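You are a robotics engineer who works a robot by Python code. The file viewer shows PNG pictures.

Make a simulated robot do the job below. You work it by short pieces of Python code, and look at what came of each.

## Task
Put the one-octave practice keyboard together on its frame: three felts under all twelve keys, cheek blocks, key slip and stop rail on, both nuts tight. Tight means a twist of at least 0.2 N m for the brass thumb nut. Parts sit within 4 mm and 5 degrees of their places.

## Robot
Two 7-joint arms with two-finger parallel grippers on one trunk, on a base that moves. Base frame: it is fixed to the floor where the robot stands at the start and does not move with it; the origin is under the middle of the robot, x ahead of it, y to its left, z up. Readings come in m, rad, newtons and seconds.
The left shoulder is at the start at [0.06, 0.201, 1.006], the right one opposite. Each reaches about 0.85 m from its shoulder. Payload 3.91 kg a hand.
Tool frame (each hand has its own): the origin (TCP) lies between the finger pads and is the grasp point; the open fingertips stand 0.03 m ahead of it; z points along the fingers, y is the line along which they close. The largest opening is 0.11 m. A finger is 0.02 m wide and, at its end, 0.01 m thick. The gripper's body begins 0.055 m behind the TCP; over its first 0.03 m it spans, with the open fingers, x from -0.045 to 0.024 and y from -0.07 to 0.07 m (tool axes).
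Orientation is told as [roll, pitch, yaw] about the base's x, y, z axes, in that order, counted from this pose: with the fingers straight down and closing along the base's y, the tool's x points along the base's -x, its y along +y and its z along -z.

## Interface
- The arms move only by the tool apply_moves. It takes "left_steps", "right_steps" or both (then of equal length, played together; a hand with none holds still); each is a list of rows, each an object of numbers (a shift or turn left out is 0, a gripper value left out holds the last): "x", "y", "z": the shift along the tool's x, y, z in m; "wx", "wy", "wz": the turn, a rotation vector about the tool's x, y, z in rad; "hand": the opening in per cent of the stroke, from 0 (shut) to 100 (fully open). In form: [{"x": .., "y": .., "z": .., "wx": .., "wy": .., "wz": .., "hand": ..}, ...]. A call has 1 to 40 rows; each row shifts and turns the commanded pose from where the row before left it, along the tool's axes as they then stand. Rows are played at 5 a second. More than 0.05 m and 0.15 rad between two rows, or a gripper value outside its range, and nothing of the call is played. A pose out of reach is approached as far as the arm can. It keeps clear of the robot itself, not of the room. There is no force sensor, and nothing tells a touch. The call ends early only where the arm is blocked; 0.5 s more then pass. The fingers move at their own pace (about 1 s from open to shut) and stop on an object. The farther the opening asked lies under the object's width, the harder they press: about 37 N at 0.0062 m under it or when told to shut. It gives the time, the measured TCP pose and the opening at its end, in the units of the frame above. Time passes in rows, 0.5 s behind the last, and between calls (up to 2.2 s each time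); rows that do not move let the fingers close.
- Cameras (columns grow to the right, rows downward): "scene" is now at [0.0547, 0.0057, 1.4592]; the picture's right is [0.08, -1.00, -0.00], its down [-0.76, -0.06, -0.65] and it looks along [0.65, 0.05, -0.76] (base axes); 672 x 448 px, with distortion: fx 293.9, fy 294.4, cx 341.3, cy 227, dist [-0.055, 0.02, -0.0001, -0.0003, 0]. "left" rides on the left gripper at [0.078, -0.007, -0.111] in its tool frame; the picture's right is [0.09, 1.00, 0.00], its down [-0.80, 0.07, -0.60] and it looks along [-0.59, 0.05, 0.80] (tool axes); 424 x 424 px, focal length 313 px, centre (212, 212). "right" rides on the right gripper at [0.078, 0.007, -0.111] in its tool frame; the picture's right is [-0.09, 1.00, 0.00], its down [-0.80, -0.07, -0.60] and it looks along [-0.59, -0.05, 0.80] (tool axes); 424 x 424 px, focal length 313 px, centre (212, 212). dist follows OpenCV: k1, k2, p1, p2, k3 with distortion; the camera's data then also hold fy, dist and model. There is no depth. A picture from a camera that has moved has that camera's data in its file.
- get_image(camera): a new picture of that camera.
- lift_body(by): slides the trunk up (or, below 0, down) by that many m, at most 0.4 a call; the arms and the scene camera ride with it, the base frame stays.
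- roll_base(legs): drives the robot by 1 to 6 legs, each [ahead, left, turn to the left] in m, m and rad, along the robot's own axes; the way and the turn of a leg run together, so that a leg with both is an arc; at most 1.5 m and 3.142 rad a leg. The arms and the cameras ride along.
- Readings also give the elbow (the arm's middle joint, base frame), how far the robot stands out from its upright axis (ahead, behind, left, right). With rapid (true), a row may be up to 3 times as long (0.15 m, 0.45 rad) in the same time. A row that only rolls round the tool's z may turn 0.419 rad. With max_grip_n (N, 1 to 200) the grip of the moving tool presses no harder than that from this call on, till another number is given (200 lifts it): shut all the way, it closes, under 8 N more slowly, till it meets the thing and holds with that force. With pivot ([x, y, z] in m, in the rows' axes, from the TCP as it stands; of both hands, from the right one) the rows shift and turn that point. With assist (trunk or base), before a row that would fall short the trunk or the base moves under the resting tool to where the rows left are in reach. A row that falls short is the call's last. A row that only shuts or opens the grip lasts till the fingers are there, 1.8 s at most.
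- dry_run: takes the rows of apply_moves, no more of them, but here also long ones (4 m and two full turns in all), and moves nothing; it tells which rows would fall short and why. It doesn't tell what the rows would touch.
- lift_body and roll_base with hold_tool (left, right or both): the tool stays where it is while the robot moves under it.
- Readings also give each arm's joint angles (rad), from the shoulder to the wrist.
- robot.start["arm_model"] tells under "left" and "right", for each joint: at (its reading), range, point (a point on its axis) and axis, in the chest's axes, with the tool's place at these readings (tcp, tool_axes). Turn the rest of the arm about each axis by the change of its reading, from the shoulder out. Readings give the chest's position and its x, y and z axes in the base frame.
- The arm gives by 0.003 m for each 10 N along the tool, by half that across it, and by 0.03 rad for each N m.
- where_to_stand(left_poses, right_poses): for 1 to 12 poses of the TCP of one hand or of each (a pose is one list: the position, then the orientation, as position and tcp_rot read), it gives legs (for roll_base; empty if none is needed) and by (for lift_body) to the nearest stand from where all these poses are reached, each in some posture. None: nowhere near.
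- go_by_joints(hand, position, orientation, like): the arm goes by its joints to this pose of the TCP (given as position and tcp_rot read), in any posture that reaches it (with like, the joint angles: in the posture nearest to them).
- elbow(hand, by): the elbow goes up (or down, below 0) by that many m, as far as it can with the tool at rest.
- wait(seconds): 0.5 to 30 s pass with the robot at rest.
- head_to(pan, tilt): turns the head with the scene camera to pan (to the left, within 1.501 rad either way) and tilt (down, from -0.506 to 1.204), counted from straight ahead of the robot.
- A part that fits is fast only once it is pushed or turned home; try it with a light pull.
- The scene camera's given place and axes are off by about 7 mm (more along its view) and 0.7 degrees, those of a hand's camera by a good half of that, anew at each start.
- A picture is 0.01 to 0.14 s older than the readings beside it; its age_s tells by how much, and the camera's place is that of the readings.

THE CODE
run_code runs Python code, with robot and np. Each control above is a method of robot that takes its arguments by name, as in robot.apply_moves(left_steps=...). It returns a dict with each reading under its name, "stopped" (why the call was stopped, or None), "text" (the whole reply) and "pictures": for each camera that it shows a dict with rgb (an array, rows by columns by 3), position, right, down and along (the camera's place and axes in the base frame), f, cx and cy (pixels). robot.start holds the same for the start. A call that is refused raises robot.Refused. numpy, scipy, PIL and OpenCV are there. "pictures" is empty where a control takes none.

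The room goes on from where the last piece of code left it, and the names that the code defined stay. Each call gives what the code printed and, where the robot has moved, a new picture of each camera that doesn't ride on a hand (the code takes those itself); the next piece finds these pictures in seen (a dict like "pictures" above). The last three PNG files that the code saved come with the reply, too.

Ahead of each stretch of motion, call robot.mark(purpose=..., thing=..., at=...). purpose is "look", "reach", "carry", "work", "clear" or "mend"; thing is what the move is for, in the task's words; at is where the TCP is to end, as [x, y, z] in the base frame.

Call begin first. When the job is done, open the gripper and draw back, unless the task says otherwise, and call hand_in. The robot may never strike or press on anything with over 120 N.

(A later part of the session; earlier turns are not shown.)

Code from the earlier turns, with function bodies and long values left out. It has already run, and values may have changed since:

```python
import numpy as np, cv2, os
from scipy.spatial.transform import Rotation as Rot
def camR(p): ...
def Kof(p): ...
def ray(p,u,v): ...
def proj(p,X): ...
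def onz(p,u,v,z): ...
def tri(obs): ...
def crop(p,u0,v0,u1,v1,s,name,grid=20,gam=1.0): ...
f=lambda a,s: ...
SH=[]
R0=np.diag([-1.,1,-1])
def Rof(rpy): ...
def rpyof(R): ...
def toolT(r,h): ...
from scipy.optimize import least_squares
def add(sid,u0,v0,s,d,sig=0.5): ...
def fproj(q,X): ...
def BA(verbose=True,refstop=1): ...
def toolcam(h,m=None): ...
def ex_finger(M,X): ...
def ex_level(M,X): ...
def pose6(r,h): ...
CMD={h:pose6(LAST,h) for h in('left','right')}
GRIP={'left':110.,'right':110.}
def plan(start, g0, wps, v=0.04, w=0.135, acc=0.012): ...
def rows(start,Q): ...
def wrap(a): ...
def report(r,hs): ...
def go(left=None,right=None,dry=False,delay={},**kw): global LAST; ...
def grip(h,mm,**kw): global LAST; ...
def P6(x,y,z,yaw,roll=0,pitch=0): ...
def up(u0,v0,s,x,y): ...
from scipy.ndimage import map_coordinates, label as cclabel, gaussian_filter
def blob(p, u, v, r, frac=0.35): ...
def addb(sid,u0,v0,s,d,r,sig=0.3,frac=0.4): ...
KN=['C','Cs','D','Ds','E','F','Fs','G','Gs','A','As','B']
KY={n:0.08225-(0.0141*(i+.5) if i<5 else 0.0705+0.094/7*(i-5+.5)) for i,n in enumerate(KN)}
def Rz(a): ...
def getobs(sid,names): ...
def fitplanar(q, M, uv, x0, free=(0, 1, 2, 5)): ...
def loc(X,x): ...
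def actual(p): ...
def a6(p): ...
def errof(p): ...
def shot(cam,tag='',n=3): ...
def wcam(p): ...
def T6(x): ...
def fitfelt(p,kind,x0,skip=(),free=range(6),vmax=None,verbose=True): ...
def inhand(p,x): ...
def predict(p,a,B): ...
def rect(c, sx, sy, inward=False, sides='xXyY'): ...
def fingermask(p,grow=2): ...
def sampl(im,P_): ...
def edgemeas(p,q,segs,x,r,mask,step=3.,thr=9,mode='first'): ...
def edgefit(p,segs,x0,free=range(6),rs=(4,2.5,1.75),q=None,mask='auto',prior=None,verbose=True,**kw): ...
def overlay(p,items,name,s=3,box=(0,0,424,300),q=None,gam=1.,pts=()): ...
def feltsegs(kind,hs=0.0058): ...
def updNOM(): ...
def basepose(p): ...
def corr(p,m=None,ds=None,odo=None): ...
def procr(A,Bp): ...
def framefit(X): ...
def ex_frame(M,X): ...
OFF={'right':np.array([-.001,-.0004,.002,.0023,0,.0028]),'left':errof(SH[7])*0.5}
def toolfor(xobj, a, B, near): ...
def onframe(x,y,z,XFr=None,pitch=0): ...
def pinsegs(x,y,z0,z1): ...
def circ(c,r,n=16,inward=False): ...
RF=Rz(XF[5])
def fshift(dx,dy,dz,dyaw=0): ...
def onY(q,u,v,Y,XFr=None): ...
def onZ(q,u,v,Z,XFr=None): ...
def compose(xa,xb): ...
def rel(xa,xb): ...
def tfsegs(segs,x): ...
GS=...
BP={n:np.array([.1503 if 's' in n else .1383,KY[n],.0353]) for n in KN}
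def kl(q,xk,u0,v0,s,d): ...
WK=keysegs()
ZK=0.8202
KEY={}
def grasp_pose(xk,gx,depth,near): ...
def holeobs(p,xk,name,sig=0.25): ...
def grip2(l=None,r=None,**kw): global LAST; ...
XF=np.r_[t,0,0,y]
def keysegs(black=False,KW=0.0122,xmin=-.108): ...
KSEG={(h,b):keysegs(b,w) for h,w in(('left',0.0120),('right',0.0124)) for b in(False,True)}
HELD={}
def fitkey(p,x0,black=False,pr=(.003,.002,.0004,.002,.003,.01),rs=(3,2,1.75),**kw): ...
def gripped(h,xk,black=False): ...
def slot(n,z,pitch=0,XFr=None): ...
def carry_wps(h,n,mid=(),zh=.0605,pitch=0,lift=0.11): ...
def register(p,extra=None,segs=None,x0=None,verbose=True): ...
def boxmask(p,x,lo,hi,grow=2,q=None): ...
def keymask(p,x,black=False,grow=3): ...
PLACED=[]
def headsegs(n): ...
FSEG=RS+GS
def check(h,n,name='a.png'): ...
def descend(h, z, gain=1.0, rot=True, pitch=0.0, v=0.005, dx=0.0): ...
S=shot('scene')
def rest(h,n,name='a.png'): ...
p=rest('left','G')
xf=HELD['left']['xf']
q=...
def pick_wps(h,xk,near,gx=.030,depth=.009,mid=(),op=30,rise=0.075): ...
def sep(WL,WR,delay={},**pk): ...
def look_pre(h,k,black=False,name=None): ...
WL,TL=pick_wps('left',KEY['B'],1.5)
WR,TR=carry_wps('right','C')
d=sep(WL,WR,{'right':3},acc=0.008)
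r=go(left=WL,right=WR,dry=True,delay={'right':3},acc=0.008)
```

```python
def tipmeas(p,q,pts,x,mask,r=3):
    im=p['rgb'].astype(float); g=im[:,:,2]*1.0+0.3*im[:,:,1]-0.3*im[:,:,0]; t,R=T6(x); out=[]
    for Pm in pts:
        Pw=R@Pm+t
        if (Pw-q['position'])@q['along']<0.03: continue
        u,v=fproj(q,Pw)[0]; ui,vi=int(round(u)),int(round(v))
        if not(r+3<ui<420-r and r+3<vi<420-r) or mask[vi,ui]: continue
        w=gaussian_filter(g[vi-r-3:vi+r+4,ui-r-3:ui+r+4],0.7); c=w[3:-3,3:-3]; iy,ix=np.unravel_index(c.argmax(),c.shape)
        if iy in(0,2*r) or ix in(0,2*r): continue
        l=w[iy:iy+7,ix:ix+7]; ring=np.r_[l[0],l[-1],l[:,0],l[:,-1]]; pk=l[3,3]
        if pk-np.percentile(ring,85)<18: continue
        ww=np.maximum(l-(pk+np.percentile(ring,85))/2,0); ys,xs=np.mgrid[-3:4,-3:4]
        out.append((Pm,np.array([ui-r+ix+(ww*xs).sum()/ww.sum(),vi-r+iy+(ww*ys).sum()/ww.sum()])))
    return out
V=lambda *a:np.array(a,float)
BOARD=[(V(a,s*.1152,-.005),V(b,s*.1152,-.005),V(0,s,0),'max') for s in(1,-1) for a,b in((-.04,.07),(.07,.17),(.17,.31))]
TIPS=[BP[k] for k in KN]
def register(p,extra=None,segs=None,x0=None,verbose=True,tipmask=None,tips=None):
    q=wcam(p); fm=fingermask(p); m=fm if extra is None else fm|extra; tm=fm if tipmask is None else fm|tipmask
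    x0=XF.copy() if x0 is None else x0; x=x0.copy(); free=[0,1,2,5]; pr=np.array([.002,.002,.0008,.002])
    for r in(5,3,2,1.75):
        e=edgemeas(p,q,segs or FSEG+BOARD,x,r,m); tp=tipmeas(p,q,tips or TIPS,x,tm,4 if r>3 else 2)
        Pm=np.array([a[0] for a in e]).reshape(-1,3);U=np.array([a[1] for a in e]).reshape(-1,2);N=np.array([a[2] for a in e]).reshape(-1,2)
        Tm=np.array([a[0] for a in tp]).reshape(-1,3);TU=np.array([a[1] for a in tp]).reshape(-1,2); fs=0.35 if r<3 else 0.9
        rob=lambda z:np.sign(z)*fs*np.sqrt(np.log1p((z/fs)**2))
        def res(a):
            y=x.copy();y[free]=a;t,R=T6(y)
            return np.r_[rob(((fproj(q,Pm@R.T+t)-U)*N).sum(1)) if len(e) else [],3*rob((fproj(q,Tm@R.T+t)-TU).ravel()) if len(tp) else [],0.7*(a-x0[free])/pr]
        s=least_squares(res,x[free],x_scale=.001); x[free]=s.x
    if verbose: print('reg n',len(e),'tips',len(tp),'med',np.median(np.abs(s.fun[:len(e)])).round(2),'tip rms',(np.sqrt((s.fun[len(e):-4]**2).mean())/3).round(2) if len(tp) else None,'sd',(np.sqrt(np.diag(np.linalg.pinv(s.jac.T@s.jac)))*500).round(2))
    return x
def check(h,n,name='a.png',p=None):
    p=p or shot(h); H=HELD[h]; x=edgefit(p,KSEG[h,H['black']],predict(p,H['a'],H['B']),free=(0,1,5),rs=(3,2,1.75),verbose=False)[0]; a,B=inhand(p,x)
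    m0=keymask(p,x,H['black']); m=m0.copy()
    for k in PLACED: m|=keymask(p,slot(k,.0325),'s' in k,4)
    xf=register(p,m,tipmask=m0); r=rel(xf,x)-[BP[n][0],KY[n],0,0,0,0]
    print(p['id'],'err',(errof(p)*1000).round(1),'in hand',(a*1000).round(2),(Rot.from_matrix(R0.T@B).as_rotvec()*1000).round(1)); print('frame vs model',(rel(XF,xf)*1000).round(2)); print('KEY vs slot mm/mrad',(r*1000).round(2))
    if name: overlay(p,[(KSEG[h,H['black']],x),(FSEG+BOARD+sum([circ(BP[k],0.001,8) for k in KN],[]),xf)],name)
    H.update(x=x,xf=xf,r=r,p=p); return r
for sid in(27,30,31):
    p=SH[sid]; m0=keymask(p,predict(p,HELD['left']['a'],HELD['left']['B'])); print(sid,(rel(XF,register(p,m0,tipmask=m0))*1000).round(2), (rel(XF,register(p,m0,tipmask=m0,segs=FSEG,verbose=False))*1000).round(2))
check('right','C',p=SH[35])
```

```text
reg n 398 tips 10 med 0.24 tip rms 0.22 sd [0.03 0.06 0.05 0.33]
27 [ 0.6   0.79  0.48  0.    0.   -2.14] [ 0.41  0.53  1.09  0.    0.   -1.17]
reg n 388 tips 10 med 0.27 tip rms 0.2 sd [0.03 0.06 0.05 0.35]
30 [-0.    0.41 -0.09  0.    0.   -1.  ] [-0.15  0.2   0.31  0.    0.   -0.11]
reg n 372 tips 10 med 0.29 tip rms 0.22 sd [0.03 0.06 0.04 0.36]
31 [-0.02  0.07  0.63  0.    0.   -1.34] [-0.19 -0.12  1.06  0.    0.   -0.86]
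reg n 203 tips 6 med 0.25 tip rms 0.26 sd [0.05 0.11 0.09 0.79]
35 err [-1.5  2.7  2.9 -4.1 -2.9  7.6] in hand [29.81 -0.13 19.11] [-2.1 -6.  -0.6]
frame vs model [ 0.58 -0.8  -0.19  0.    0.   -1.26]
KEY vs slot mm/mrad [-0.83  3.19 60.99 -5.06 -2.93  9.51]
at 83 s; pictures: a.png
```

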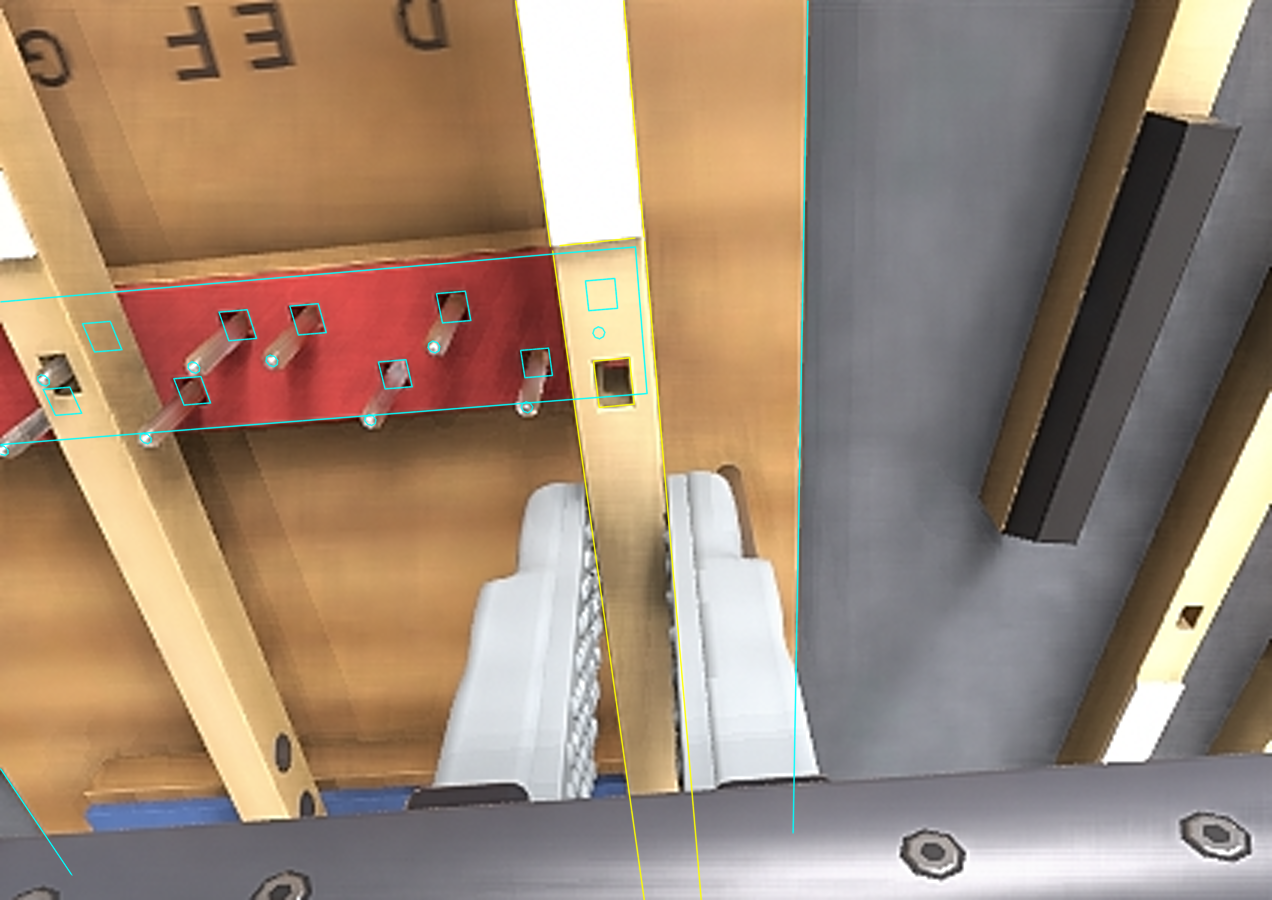

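```python
def place(h,n,zend=.0328,pitch=0.,name='a.png'):
    H=HELD[h]; robot.mark(purpose='carry',thing=n.replace('s','#')+' key',at=(CMD[h][:3]+[0,0,zend-H['r'][2]]).tolist())
    r=H['r']
    if abs(r[1])>.0016 or abs(r[0])>.0025 or abs(r[5])>.012:
        descend(h,.0575,pitch=pitch); r=check(h,n,name)
        if abs(r[1])>.0016 or abs(r[0])>.0025: print('still off'); return False
    descend(h,.041+abs(pitch)*.138,pitch=pitch); r=check(h,n,name)
    a,B=inhand(H['p'],H['x'])
    if abs(a[0]-H['a'][0])>.0006 or abs(r[2]-.041-abs(pitch)*.138)>.002 or abs(r[5])>.009: print('unexpected'); return False
    descend(h,zend,pitch=pitch,v=0.003); r=check(h,n,name); return True
place('right','C')
```

```text
right t 83.6 at [ 0.8201 -0.0926  0.8938  0.003   0.008   0.106 ] err mm/mrad [-1.8  0.7  2.6 -3.1 -0.9  1.4] grip 0.0114 J [-0.428, 1.18, -0.108, 1.122, -0.262, 0.993, 0.431] chest z 1.1049
reg n 219 tips 7 med 0.25 tip rms 0.24 sd [0.05 0.11 0.08 0.7 ]
36 err [-1.4  0.8  3.2 -3.6 -1.   0.5] in hand [29.78 -0.14 19.11] [-2.1 -6.  -0.7]
frame vs model [ 0.32 -1.   -0.13  0.    0.   -0.94]
KEY vs slot mm/mrad [ 0.2  -1.51 57.77  0.43  1.96 -7.47]
right t 85.7 at [ 0.8194 -0.0913  0.8775  0.003   0.006   0.115 ] err mm/mrad [-2.1  0.3  3.  -2.7 -1.   3. ] grip 0.0114 J [-0.421, 1.21, -0.108, 1.119, -0.265, 0.967, 0.426] chest z 1.1049
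reg n 200 tips 6 med 0.27 tip rms 0.23 sd [0.05 0.11 0.08 0.78]
37 err [-2.2  0.6  3.8 -2.6 -0.1  1.6] in hand [29.81 -0.17 19.11] [-2.1 -6.  -1. ]
frame vs model [-0.18 -1.41  0.54  0.    0.    0.18]
KEY vs slot mm/mrad [-0.31  0.02 40.98  0.99  0.85 -0.36]
right t 86.7 at [ 0.8197 -0.0902  0.869   0.003   0.008   0.113 ] err mm/mrad [-2.1  1.4  2.6 -1.7  1.9  0.6] grip 0.0114 J [-0.415, 1.229, -0.11, 1.11, -0.265, 0.958, 0.426] chest z 1.1049
reg n 206 tips 6 med 0.26 tip rms 0.29 sd [0.05 0.11 0.08 0.75]
38 err [-2.3  1.2  3.  -2.4  3.  -0.2] in hand [29.82 -0.14 19.11] [-2.1 -6.  -0.1]
frame vs model [-0.34 -0.3  -1.22  0.    0.   -0.38]
KEY vs slot mm/mrad [ 0.06 -0.31 33.86  0.27  3.09 -0.38]
at 87 s; pictures: scene, a.png
```

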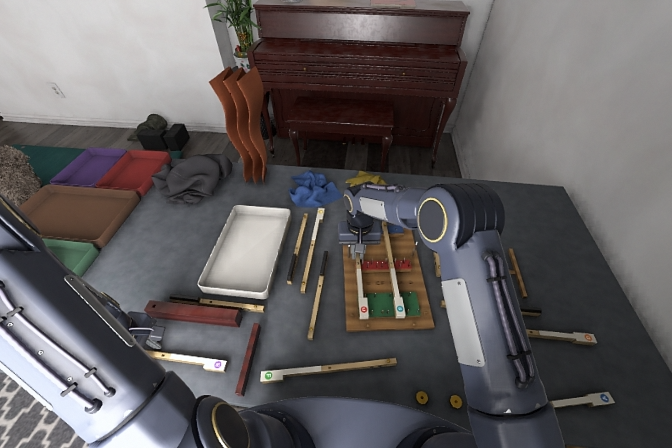

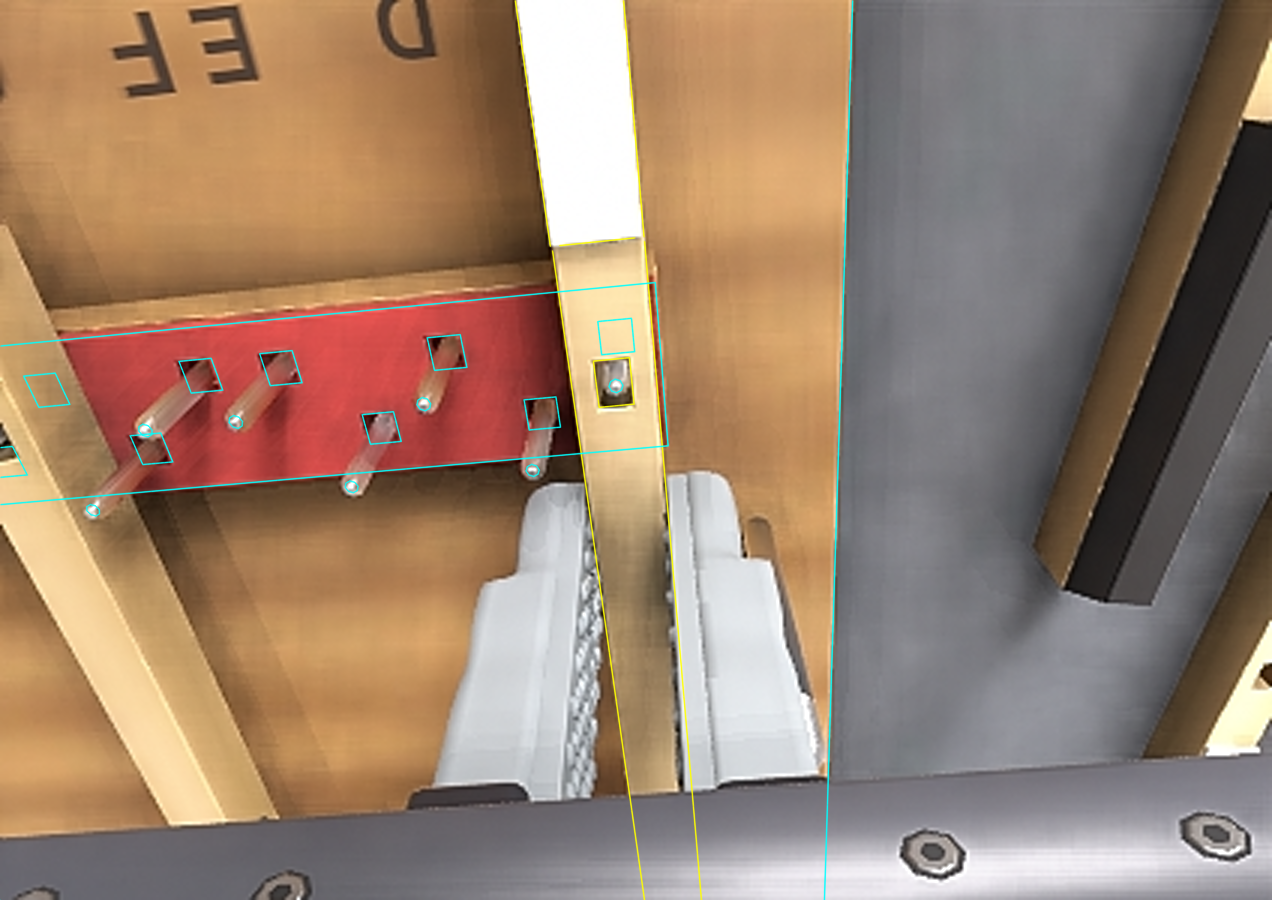

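```python
def rest(h,n,name='a.png'):
    p=shot(h); blk='s' in n
    m=keymask(p,slot(n,.0325),blk)
    for k in PLACED: m|=keymask(p,slot(k,.0325),'s' in k,4)
    xf=register(p,m,verbose=False)
    x=edgefit(p,KSEG[h,blk],slot(n,.0325,XFr=xf),free=(0,1,2,5),rs=(3,2,1.75),prior=np.array([.002,.002,.003,1,1,.01]),verbose=False)[0]
    print(p['id'],'REST vs slot',((rel(xf,x)-[BP[n][0],KY[n],0,0,0,0])*1000).round(2))
    if name: overlay(p,[(KSEG[h,blk],slot(n,.0325,XFr=xf)),(sum([circ(BP[k],0.001,8) for k in KN],[]),xf)],name,s=2)
    if n not in PLACED: PLACED.append(n)
    return p
robot.mark(purpose='clear',thing='C key (right hand lets go); left hand grips the B key',at=CMD['right'][:3].tolist())
grip2(0,19,max_grip_n=20); rest('right','C'); L=gripped('left',KEY['B'])
```

```text
left t 88.6 at [ 0.5039  0.3981  0.8363 -0.002   0.003   1.545 ] err mm/mrad [ 0.8  0.8 -1.8 -2.   3.   2. ] grip 0.0117 J [0.658, 0.565, -0.452, 1.974, 0.166, 0.351, 0.389] chest z 1.1049
right t 88.6 at [ 0.8199 -0.0904  0.8691  0.003   0.011   0.11  ] err mm/mrad [-1.9  1.2  2.7 -1.7  4.9 -2.4] grip 0.0192 J [-0.415, 1.229, -0.11, 1.108, -0.265, 0.96, 0.426] chest z 1.1049
39 REST vs slot [ 0.91 -0.43 29.12  0.    0.   -2.4 ]
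fit [0.5024 0.3671 0.8202 0.     0.     1.5439] n 124 med|e| 0.13 inl 0.97 sd [0.02 0.07 0.17 0.5  0.5  0.63]
40 in hand [30.9915  0.0687 16.4638] [ 2.3 -2.6 -0.2]
at 89 s; pictures: scene, a.png
```

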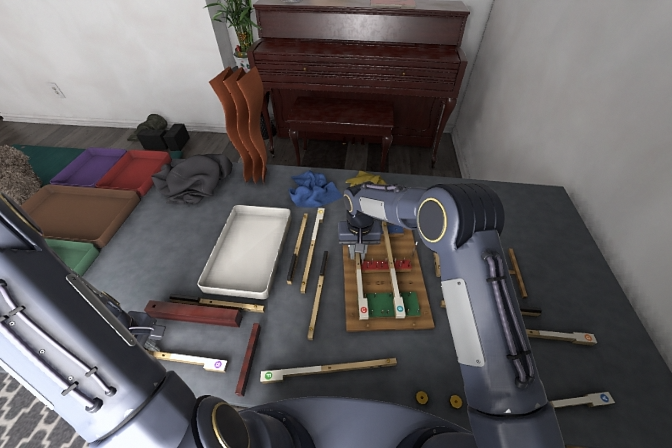

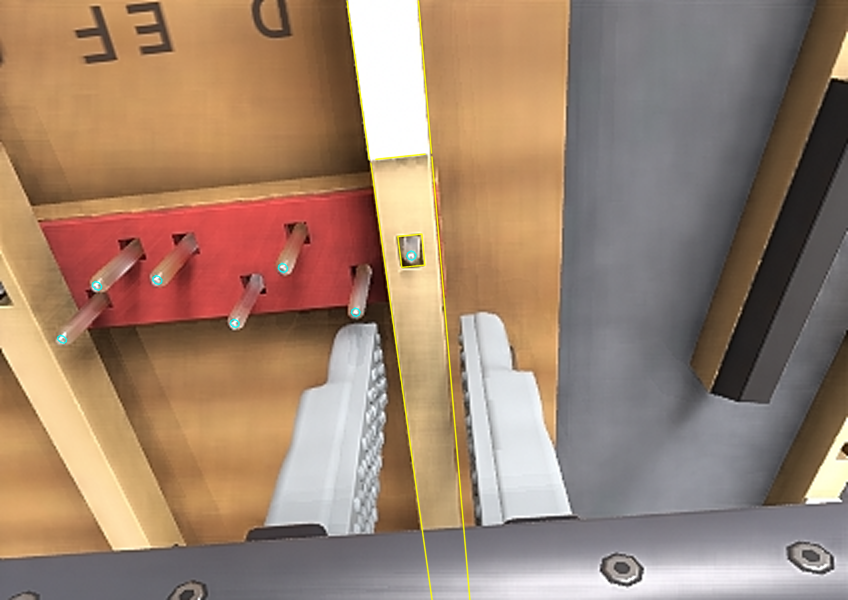

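```python
def descend(h,z,gain=1.,pitch=0.,v=0.005,dx=0.):
    H=HELD[h]; r=H['r']; c=CMD[h]; tc=np.array(c[:3]); Rc=Rof(c[3:]); hole=tc+Rc@H['a']
    w=RF@np.array([-r[3]*gain*.7,(pitch-r[4])*gain*.7,-r[5]*gain]); dR=Rot.from_rotvec(w).as_matrix(); R2=dR@Rc; e=rpyof(R2); e[2]=c[5]+wrap(e[2]-c[5])
    t2=hole+RF@np.array([(dx-r[0])*gain,-r[1]*gain,z-r[2]])-R2@H['a']; T=np.r_[t2,e]; dz=c[2]-T[2]
    W=[(T+[0,0,dz-.003,0,0,0],None,0.002),(T,None,0)] if dz>0.006 else [(T,None,0)]
    return go(**{h:W},v=v,acc=0.002)
def place(h,n,zend=.032,pitch=0.,name='a.png',zmid=.041):
    H=HELD[h]; robot.mark(purpose='carry',thing=n.replace('s','#')+' key',at=(CMD[h][:3]+[0,0,zend-H['r'][2]]).tolist())
    r=H['r']
    if abs(r[1])>.0018 or abs(r[0])>.0028 or abs(r[5])>.012:
        descend(h,.0575,0.65,pitch=pitch); r=check(h,n,name)
        if abs(r[1])>.0016 or abs(r[0])>.0025: print('still off'); return False
    zm=zmid+abs(pitch)*.138
    descend(h,zm,0.7,pitch=pitch); r=check(h,n,name)
    a,B=inhand(H['p'],H['x'])
    if abs(a[0]-H['a'][0])>.0006 or abs(r[2]-zm)>.002 or abs(r[5])>.009: print('unexpected'); return False
    descend(h,zend,0.75,pitch=pitch,v=0.003); r=check(h,n,name); return True
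OFF['right']=np.array([-.0015,.0009,.003,-.001,0,.002])
WR,TR=pick_wps('right',KEY['D'],1.5); WL,TL=carry_wps('left','B')
dl={'left':3}; d=sep(WL,WR,dl,acc=0.008); r=go(left=WL,right=WR,dry=True,delay=dl,acc=0.008)
if 'fall short' not in r['text'] and d>0.28:
    robot.mark(purpose='carry',thing='B key (left hand); right hand reaches for the D key',at=TL[:3].tolist())
    go(left=WL,right=WR,delay=dl,acc=0.008)
    look_pre('right','D'); check('left','B')
```

```text
least hand distance 0.345 row 27 of 30
30 rows: every row is in reach
left t 95.8 at [ 0.8395 -0.2412  0.895  -0.003   0.006   0.112 ] err mm/mrad [ 1.2 -0.5  0.4 -0.7  3.4 -0. ] grip 0.0116 J [-0.548, 1.489, -0.045, 0.572, -0.26, 1.276, 0.757] chest z 1.1051
right t 95.8 at [ 0.637  -0.5216  0.8358  0.002  -0.004   1.524 ] err mm/mrad [ 0.4 -0.5  0.6  1.  -4.  -1.1] grip 0.0294 J [0.627, 0.667, 0.035, 1.841, -0.649, 0.52, -1.581] chest z 1.1051
fit [ 0.6348 -0.5509  0.8202  0.      0.      1.5306] n 180 med|e| 0.2 inl 0.92 sd [0.02 0.05 0.55]
41 D err [ 0.  -0.2  1.5  0.3 -2.9 -0.8] between fingers [29.7  0.4 16.4] [-1.3  2.9  6.4]
reg n 187 tips 7 med 0.24 tip rms 0.14 sd [0.03 0.1  0.08 0.67]
42 err [ 1.2  0.4  0.5 -0.4  3.5  0.8] in hand [31.14  0.11 16.46] [ 2.3 -2.6 -1.2]
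frame vs model [ 0.71 -0.05  1.45  0.    0.    1.17]
KEY vs slot mm/mrad [ 0.67 -1.1  59.57 -0.41  3.52 -2.3 ]
at 96 s; pictures: scene, r.png, a.png
```

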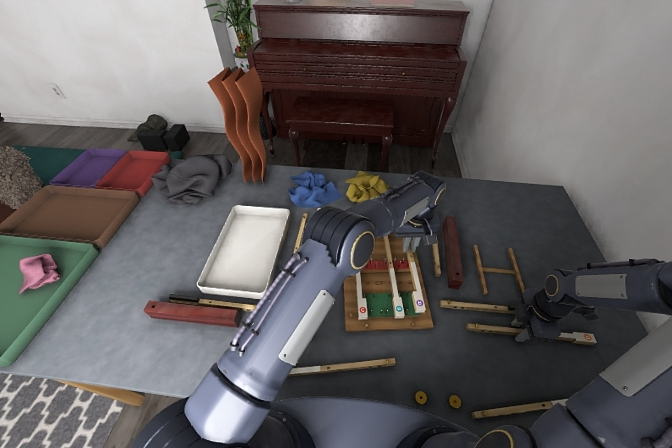

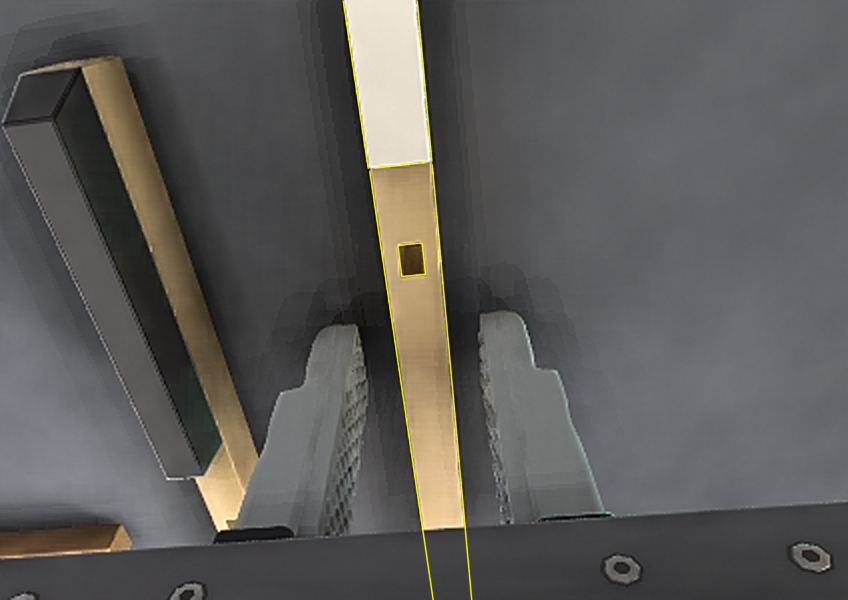

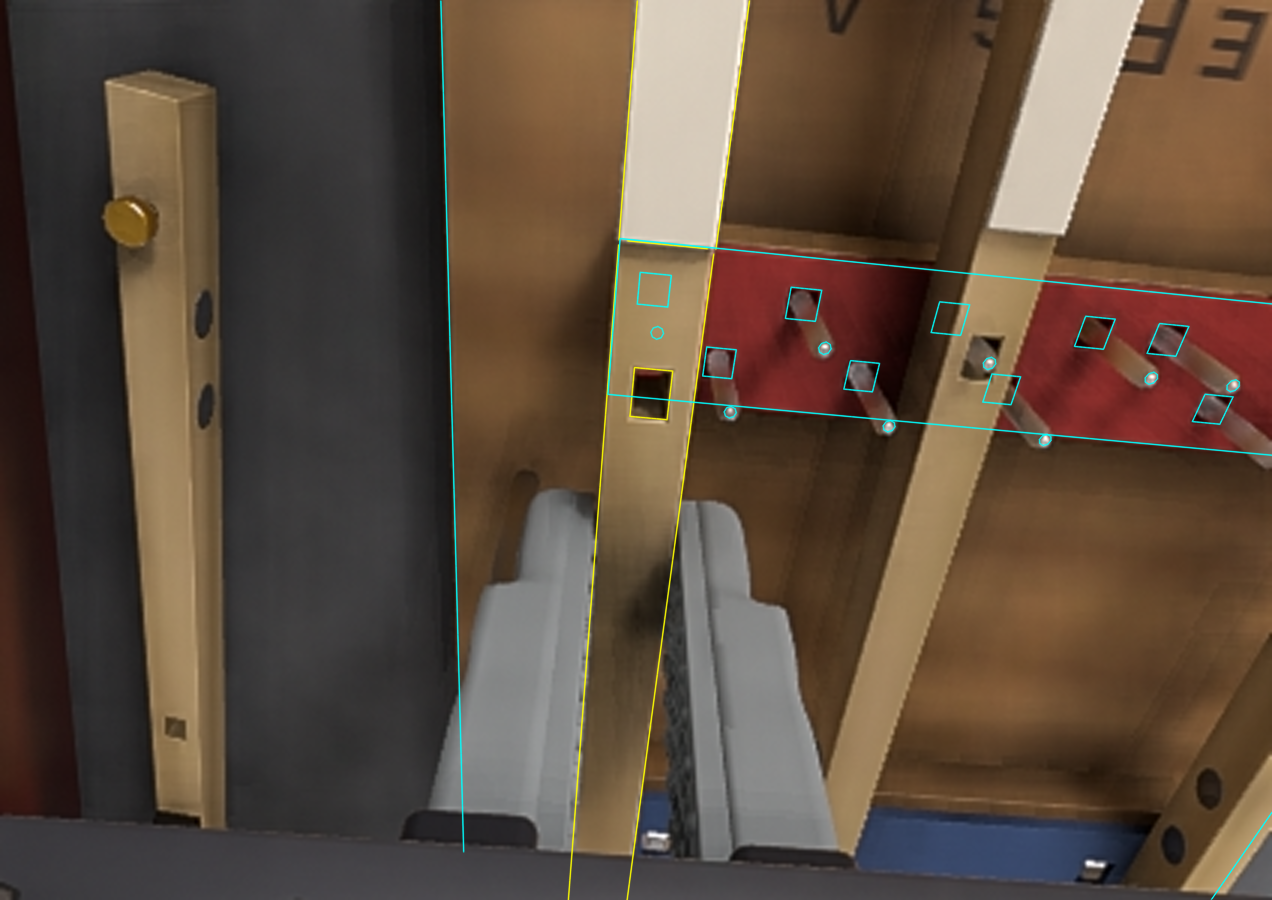

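```python
ok=place('left','B')
if ok:
    r=HELD['left']['r']
    if abs(r[1])<.0011 and abs(r[5])<.006 and r[2]<.0342:
        robot.mark(purpose='clear',thing='B key (left hand lets go); right hand grips the D key',at=CMD['left'][:3].tolist())
        grip2(19,0,max_grip_n=20); rest('left','B','b.png'); Rr=gripped('right',KEY['D'])
```

```text
left t 97.4 at [ 0.8367 -0.2391  0.8761 -0.003   0.006   0.112 ] err mm/mrad [-1.   0.8 -0.  -0.9  5.1 -1.6] grip 0.0116 J [-0.539, 1.508, -0.049, 0.59, -0.262, 1.236, 0.759] chest z 1.1051
reg n 180 tips 6 med 0.28 tip rms 0.2 sd [0.04 0.11 0.07 0.76]
43 err [-0.8  1.3  0.2 -1.2  5.3 -2.1] in hand [31.13  0.09 16.46] [ 2.3 -2.6 -1.3]
frame vs model [-0.52  0.71  1.37  0.    0.   -0.42]
KEY vs slot mm/mrad [-0.28  0.38 40.84 -0.97  3.57 -2.07]
left t 98.6 at [ 0.8374 -0.2392  0.8684 -0.002  -0.001   0.112 ] err mm/mrad [-0.5  0.9  1.1 -0.4 -0.  -3.2] grip 0.0116 J [-0.539, 1.522, -0.052, 0.59, -0.264, 1.218, 0.763] chest z 1.1051
reg n 177 tips 6 med 0.26 tip rms 0.18 sd [0.04 0.11 0.07 0.71]
44 err [ 0.2  1.   0.9  0.3 -0.2 -3.5] in hand [31.12  0.06 16.46] [ 2.3 -2.6 -1.4]
frame vs model [ 0.28  0.69  1.13  0.    0.   -1.21]
KEY vs slot mm/mrad [ 0.15 -0.19 32.71  0.99 -3.84 -1.37]
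left t 100.3 at [ 0.8388 -0.2384  0.8678  0.     -0.001   0.112 ] err mm/mrad [ 0.9  1.7  0.5  1.6 -0.  -3.2] grip 0.0192 J [-0.538, 1.52, -0.054, 0.592, -0.265, 1.218, 0.763] chest z 1.1051
right t 100.3 at [ 0.6367 -0.5217  0.8357  0.003   0.      1.523 ] err mm/mrad [ 0.1 -0.6  0.5  2.   0.  -2.1] grip 0.0116 J [0.623, 0.668, 0.033, 1.838, -0.649, 0.525, -1.58] chest z 1.1051
45 REST vs slot [ 0.5   0.37 30.73  0.    0.    0.74]
fit [ 0.6348 -0.5524  0.8187  0.     -0.      1.525 ] n 118 med|e| 0.15 inl 0.9 sd [0.04 0.11 0.37 0.5  0.5  0.66]
46 in hand [30.1232 -0.2817 17.3291] [-4.4 -0.7  1.4]
at 100 s; pictures: scene, a.png, b.png
```

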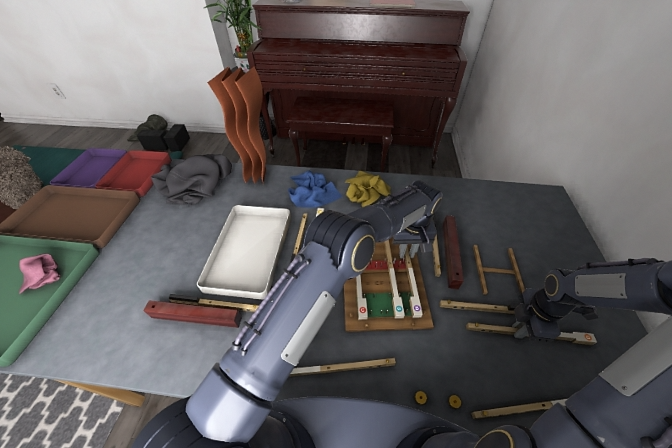

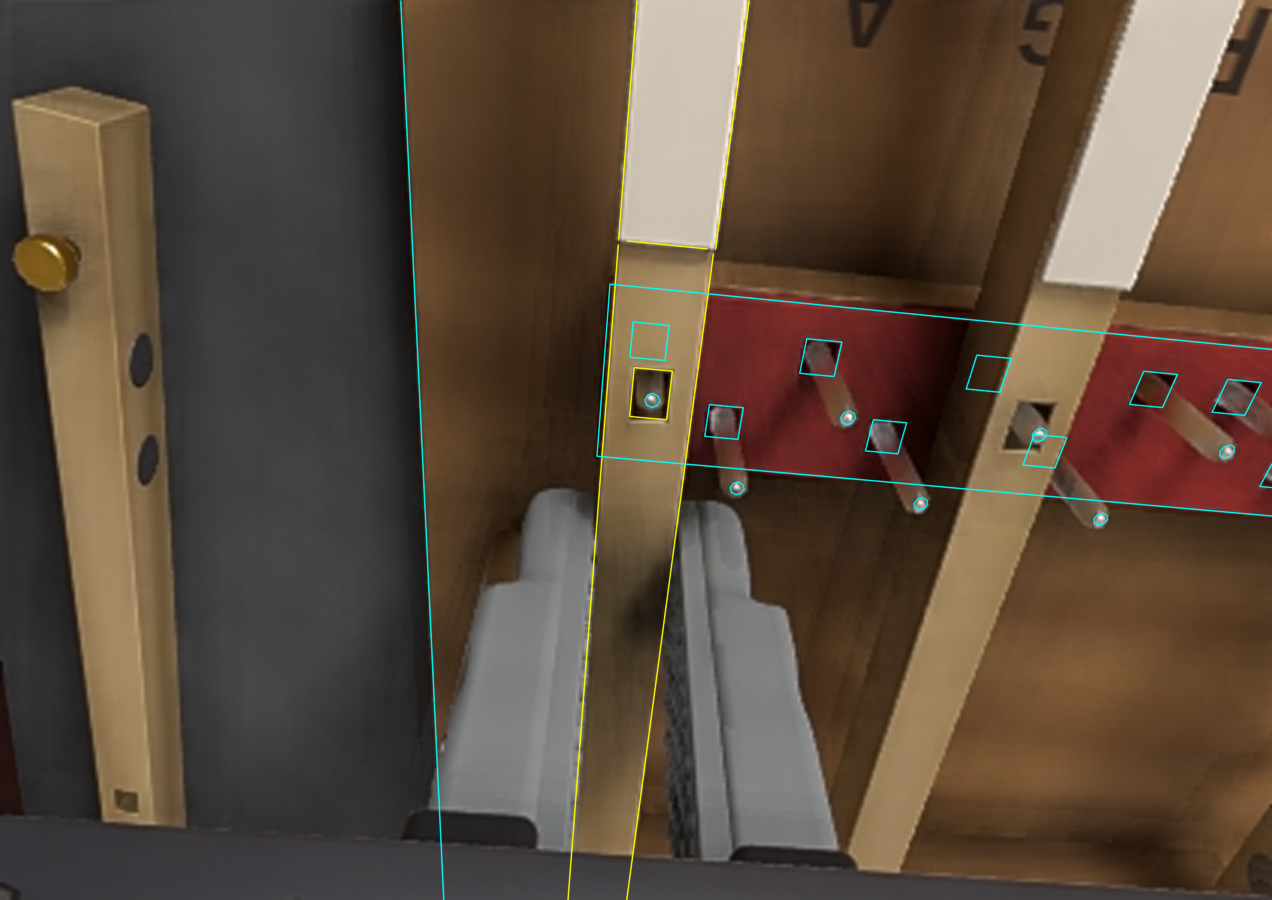

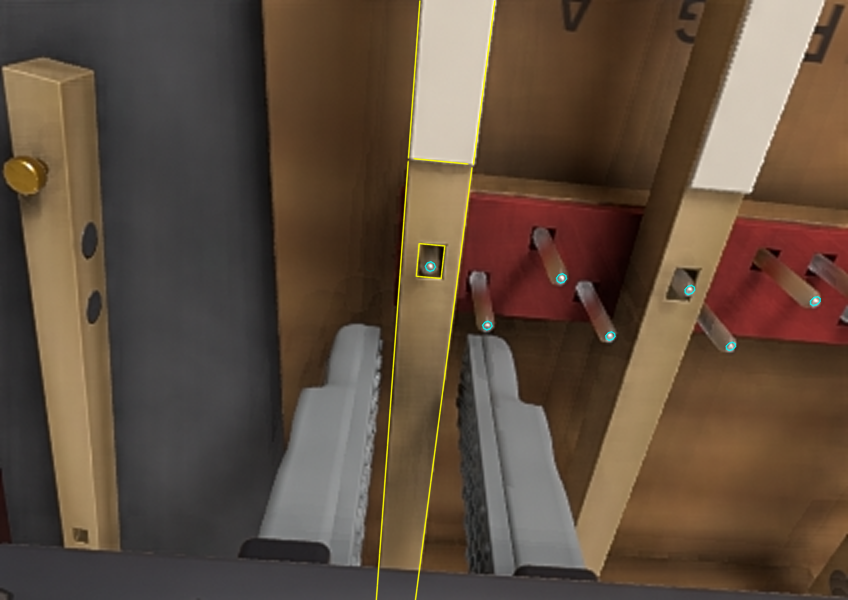

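```python
def gripped(h,xk,black=False,p=None):
    p=p or shot(h); x0=np.r_[xk[:2],ZK,0,0,xk[5]]; x=edgefit(p,KSEG[h,black],x0,free=(0,1,5),rs=(5,3,2,1.75))[0]; a,B=inhand(p,x)
    HELD[h]=dict(a=a,B=B,black=black); print(p['id'],'in hand',a*1000,(Rot.from_matrix(R0.T@B).as_rotvec()*1000).round(1)); return p
gripped('right',KEY['D'],p=SH[46])
p=SH[44]; xf=HELD['left']['xf']
x,_=edgefit(p,KSEG['left',False],compose(xf,[BP['G'][0]+.0002,KY['G']+.0005,.0325,0,0,.001]),free=(0,2),mask=fingermask(p)); print('G top z',rel(xf,x)*1000)
OFF['left']=np.array([0,.0009,.0002,0,.001,0.])
WL,TL=pick_wps('left',KEY['F'],-1.3); WR,TR=carry_wps('right','D')
dl={'right':7}; d=sep(WL,WR,dl,acc=0.008); r=go(left=WL,right=WR,dry=True,delay=dl,acc=0.008)
if 'fall short' not in r['text'] and d>0.28:
    robot.mark(purpose='carry',thing='D key (right hand); left hand reaches for the F key',at=TR[:3].tolist())
    go(left=WL,right=WR,delay=dl,acc=0.008)
    look_pre('left','F'); check('right','D')
```

```text
fit [ 0.6346 -0.5528  0.8202  0.      0.      1.5256] n 117 med|e| 0.21 inl 0.88 sd [0.02 0.05 0.68]
46 in hand [30.5599 -0.1639 15.794 ] [-4.4 -0.7  2. ]
fit [ 0.8016 -0.1885  0.8494  0.      0.      0.1126] n 196 med|e| 0.15 inl 0.97 sd [0.05 0.03]
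G top z [138.9283 -21.3694  30.3716   0.       0.       1.    ]
least hand distance 0.299 row 20 of 27
27 rows: every row is in reach
left t 106.9 at [ 0.5153 -0.0704  0.838   0.006  -0.001  -1.384 ] err mm/mrad [-1.3  0.6 -0.   6.   0.   3.2] grip 0.0296 J [-0.75, 0.969, -0.161, 2.292, -0.998, 0.178, 0.271] chest z 1.1058
right t 106.9 at [ 0.824  -0.118   0.8933  0.006  -0.004   0.115 ] err mm/mrad [-0.9  0.6  2.2  0.6 -4.7  6.2] grip 0.0115 J [-0.375, 1.143, -0.084, 1.168, -0.307, 0.967, 0.408] chest z 1.1058
fit [ 0.5117 -0.041   0.8202  0.      0.     -1.3904] n 191 med|e| 0.34 inl 0.68 sd [0.02 0.05 0.65]
47 F err [-0.5  0.8  0.4  4.7 -0.2  2.9] between fingers [29.6  1.  18.2] [-4.7  1.2 -6.1]
reg n 228 tips 9 med 0.22 tip rms 0.21 sd [0.04 0.08 0.07 0.49]
48 err [-1.4  0.7  3.3 -0.7 -4.3  6.2] in hand [30.64 -0.1  15.79] [-4.4 -0.7  1.4]
frame vs model [ 0.59 -0.83 -0.22  0.    0.   -0.71]
KEY vs slot mm/mrad [-0.53  0.65 60.87  0.34 -4.29  4.27]
at 107 s; pictures: scene, l.png, a.png
```

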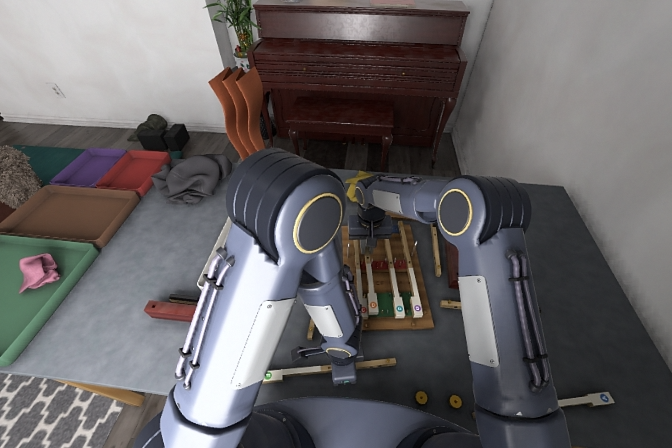

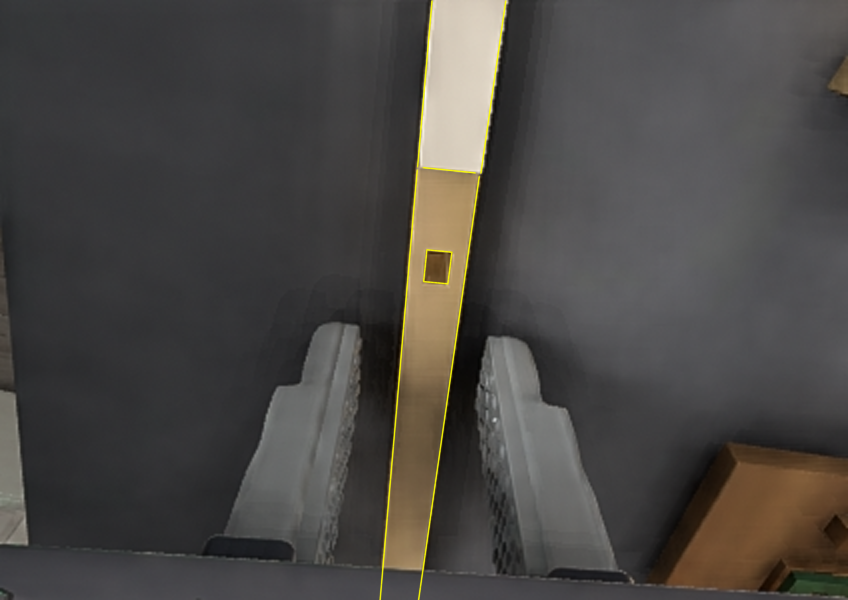

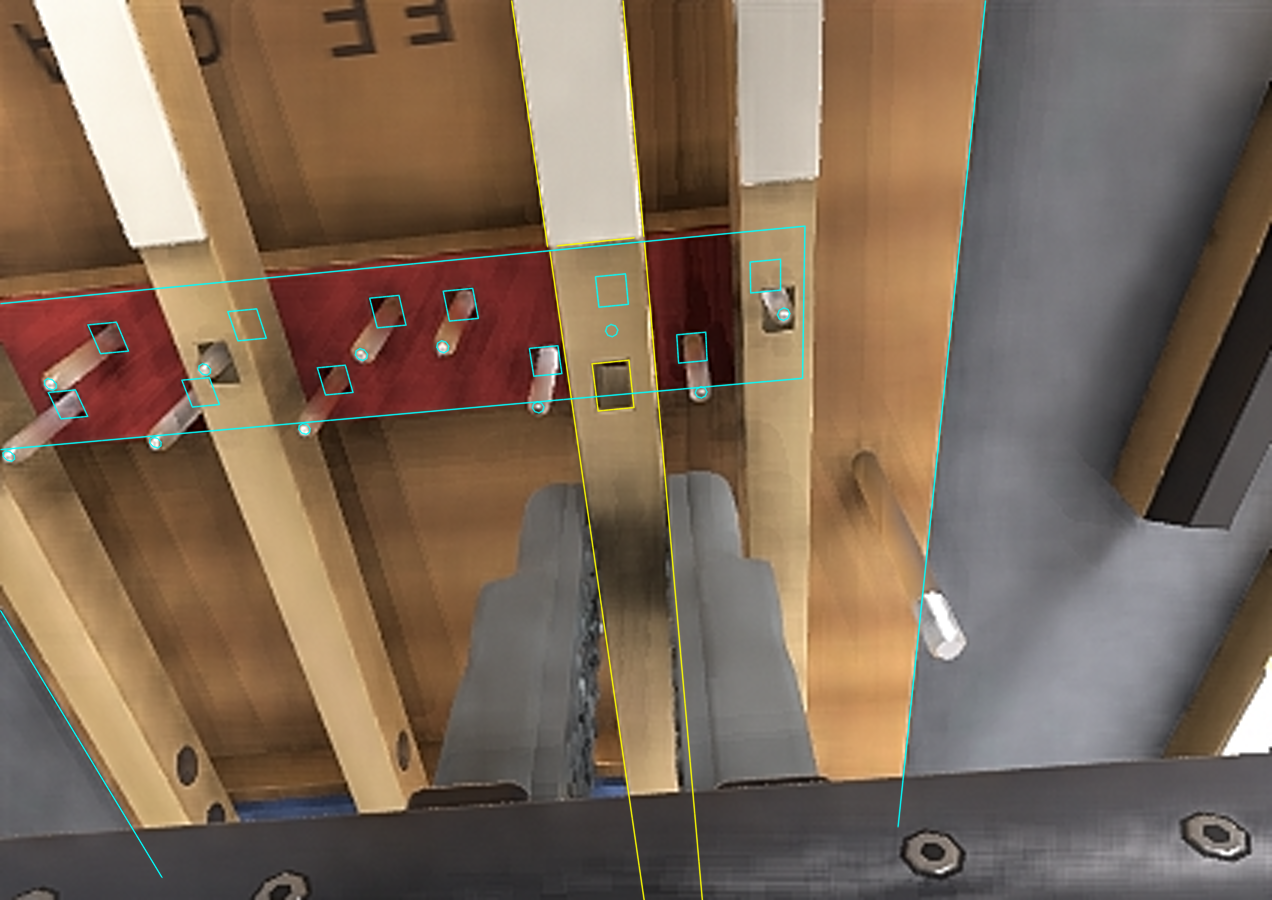

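```python
ZS=.0305
def descend(h,z,gain=1.,pitch=0.,v=0.005,dx=0.,dy=0.,yaw=0.):
    H=HELD[h]; r=H['r']; c=CMD[h]; tc=np.array(c[:3]); Rc=Rof(c[3:]); hole=tc+Rc@H['a']
    w=RF@np.array([-r[3]*gain*.7,(pitch-r[4])*gain*.7,(yaw-r[5])*gain]); dR=Rot.from_rotvec(w).as_matrix(); R2=dR@Rc; e=rpyof(R2); e[2]=c[5]+wrap(e[2]-c[5])
    t2=hole+RF@np.array([(dx-r[0])*gain,(dy-r[1])*gain,z-r[2]])-R2@H['a']; T=np.r_[t2,e]; dz=c[2]-T[2]
    W=[(T+[0,0,dz-.003,0,0,0],None,0.002),(T,None,0)] if dz>0.006 else [(T,None,0)]
    return go(**{h:W},v=v,acc=0.002)
def place(h,n,zend=.031,pitch=0.,name='a.png',zmid=.039,yaw=0.,dy=0.):
    H=HELD[h]; robot.mark(purpose='carry',thing=n.replace('s','#')+' key',at=(CMD[h][:3]+[0,0,zend-H['r'][2]]).tolist())
    r=H['r']; kw=dict(pitch=pitch,dy=dy)
    if abs(r[1]-dy)>.0018 or abs(r[0])>.0028 or abs(r[5]-yaw)>.009:
        descend(h,.0555,0.65,yaw=yaw,**kw); r=check(h,n,name)
        if abs(r[1])>.0016 or abs(r[0])>.0025: print('still off'); return False
    zm=zmid+abs(pitch)*.138
    descend(h,zm,0.7,yaw=yaw,**kw); r=check(h,n,name)
    a,B=inhand(H['p'],H['x'])
    if abs(a[0]-H['a'][0])>.0006 or abs(r[2]-zm)>.002 or abs(r[5])>.009: print('unexpected'); return False
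    descend(h,zend,0.75,v=0.003,yaw=yaw*.5,**kw); r=check(h,n,name); return True
def rest(h,n,name='a.png'):
    p=shot(h); blk='s' in n
    m=keymask(p,slot(n,ZS),blk)
    for k in PLACED: m|=keymask(p,slot(k,ZS),'s' in k,4)
    xf=register(p,m,verbose=False)
    x=edgefit(p,KSEG[h,blk],slot(n,ZS,XFr=xf),free=(0,1,5),rs=(3,2,1.75),verbose=False)[0]; REST[n]=rel(xf,x)-[BP[n][0],KY[n],0,0,0,0]
    print(p['id'],'REST vs slot',(REST[n]*1000).round(2))
    if name: overlay(p,[(KSEG[h,blk],slot(n,ZS,XFr=xf)),(sum([circ(BP[k],0.001,8) for k in KN],[]),xf)],name,s=2)
    if n not in PLACED: PLACED.append(n)
    return p
REST={}
def scenecheck(name='c.png',ks=None):
    S=shot('scene'); it=[]
    overlay(S,[(sum([tfsegs(headsegs(k),rel(XF,slot(k,ZS))) for k in (ks or PLACED) if 's' not in k],[]),XF)],name,s=10,box=(340,215,440,335),gam=.8); return S
ok=place('right','D',yaw=0.003)
if ok: scenecheck(ks=PLACED+['D'])
```

```text
right t 108.5 at [ 0.8236 -0.1186  0.8712  0.004   0.002   0.111 ] err mm/mrad [-1.8  0.4  2.  -1.2 -0.8  3.1] grip 0.0115 J [-0.363, 1.189, -0.087, 1.155, -0.307, 0.937, 0.408] chest z 1.1058
reg n 217 tips 8 med 0.26 tip rms 0.23 sd [0.04 0.09 0.06 0.55]
49 err [-2.   0.9  2.1 -1.5 -0.   3. ] in hand [30.63 -0.11 15.79] [-4.4 -0.7  1.1]
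frame vs model [-0.51 -0.2  -0.87  0.    0.   -1.23]
KEY vs slot mm/mrad [ 0.27  0.   38.65 -0.68  2.08  0.52]
right t 109.5 at [ 0.8234 -0.1183  0.866   0.004   0.      0.111 ] err mm/mrad [-1.8  0.7  4.4 -1.6 -1.7  2.3] grip 0.0115 J [-0.361, 1.197, -0.089, 1.154, -0.307, 0.927, 0.41] chest z 1.1059
reg n 199 tips 6 med 0.21 tip rms 0.24 sd [0.04 0.08 0.06 0.53]
50 err [-1.5  1.1  5.4 -1.9 -1.3  2.3] in hand [30.64 -0.12 15.79] [-4.4 -0.7  1.2]
frame vs model [ 0.16 -0.69  0.3   0.    0.   -1.11]
KEY vs slot mm/mrad [-0.09  0.66 33.01 -0.68 -0.3   0.58]
at 110 s; pictures: scene, a.png, c.png
```

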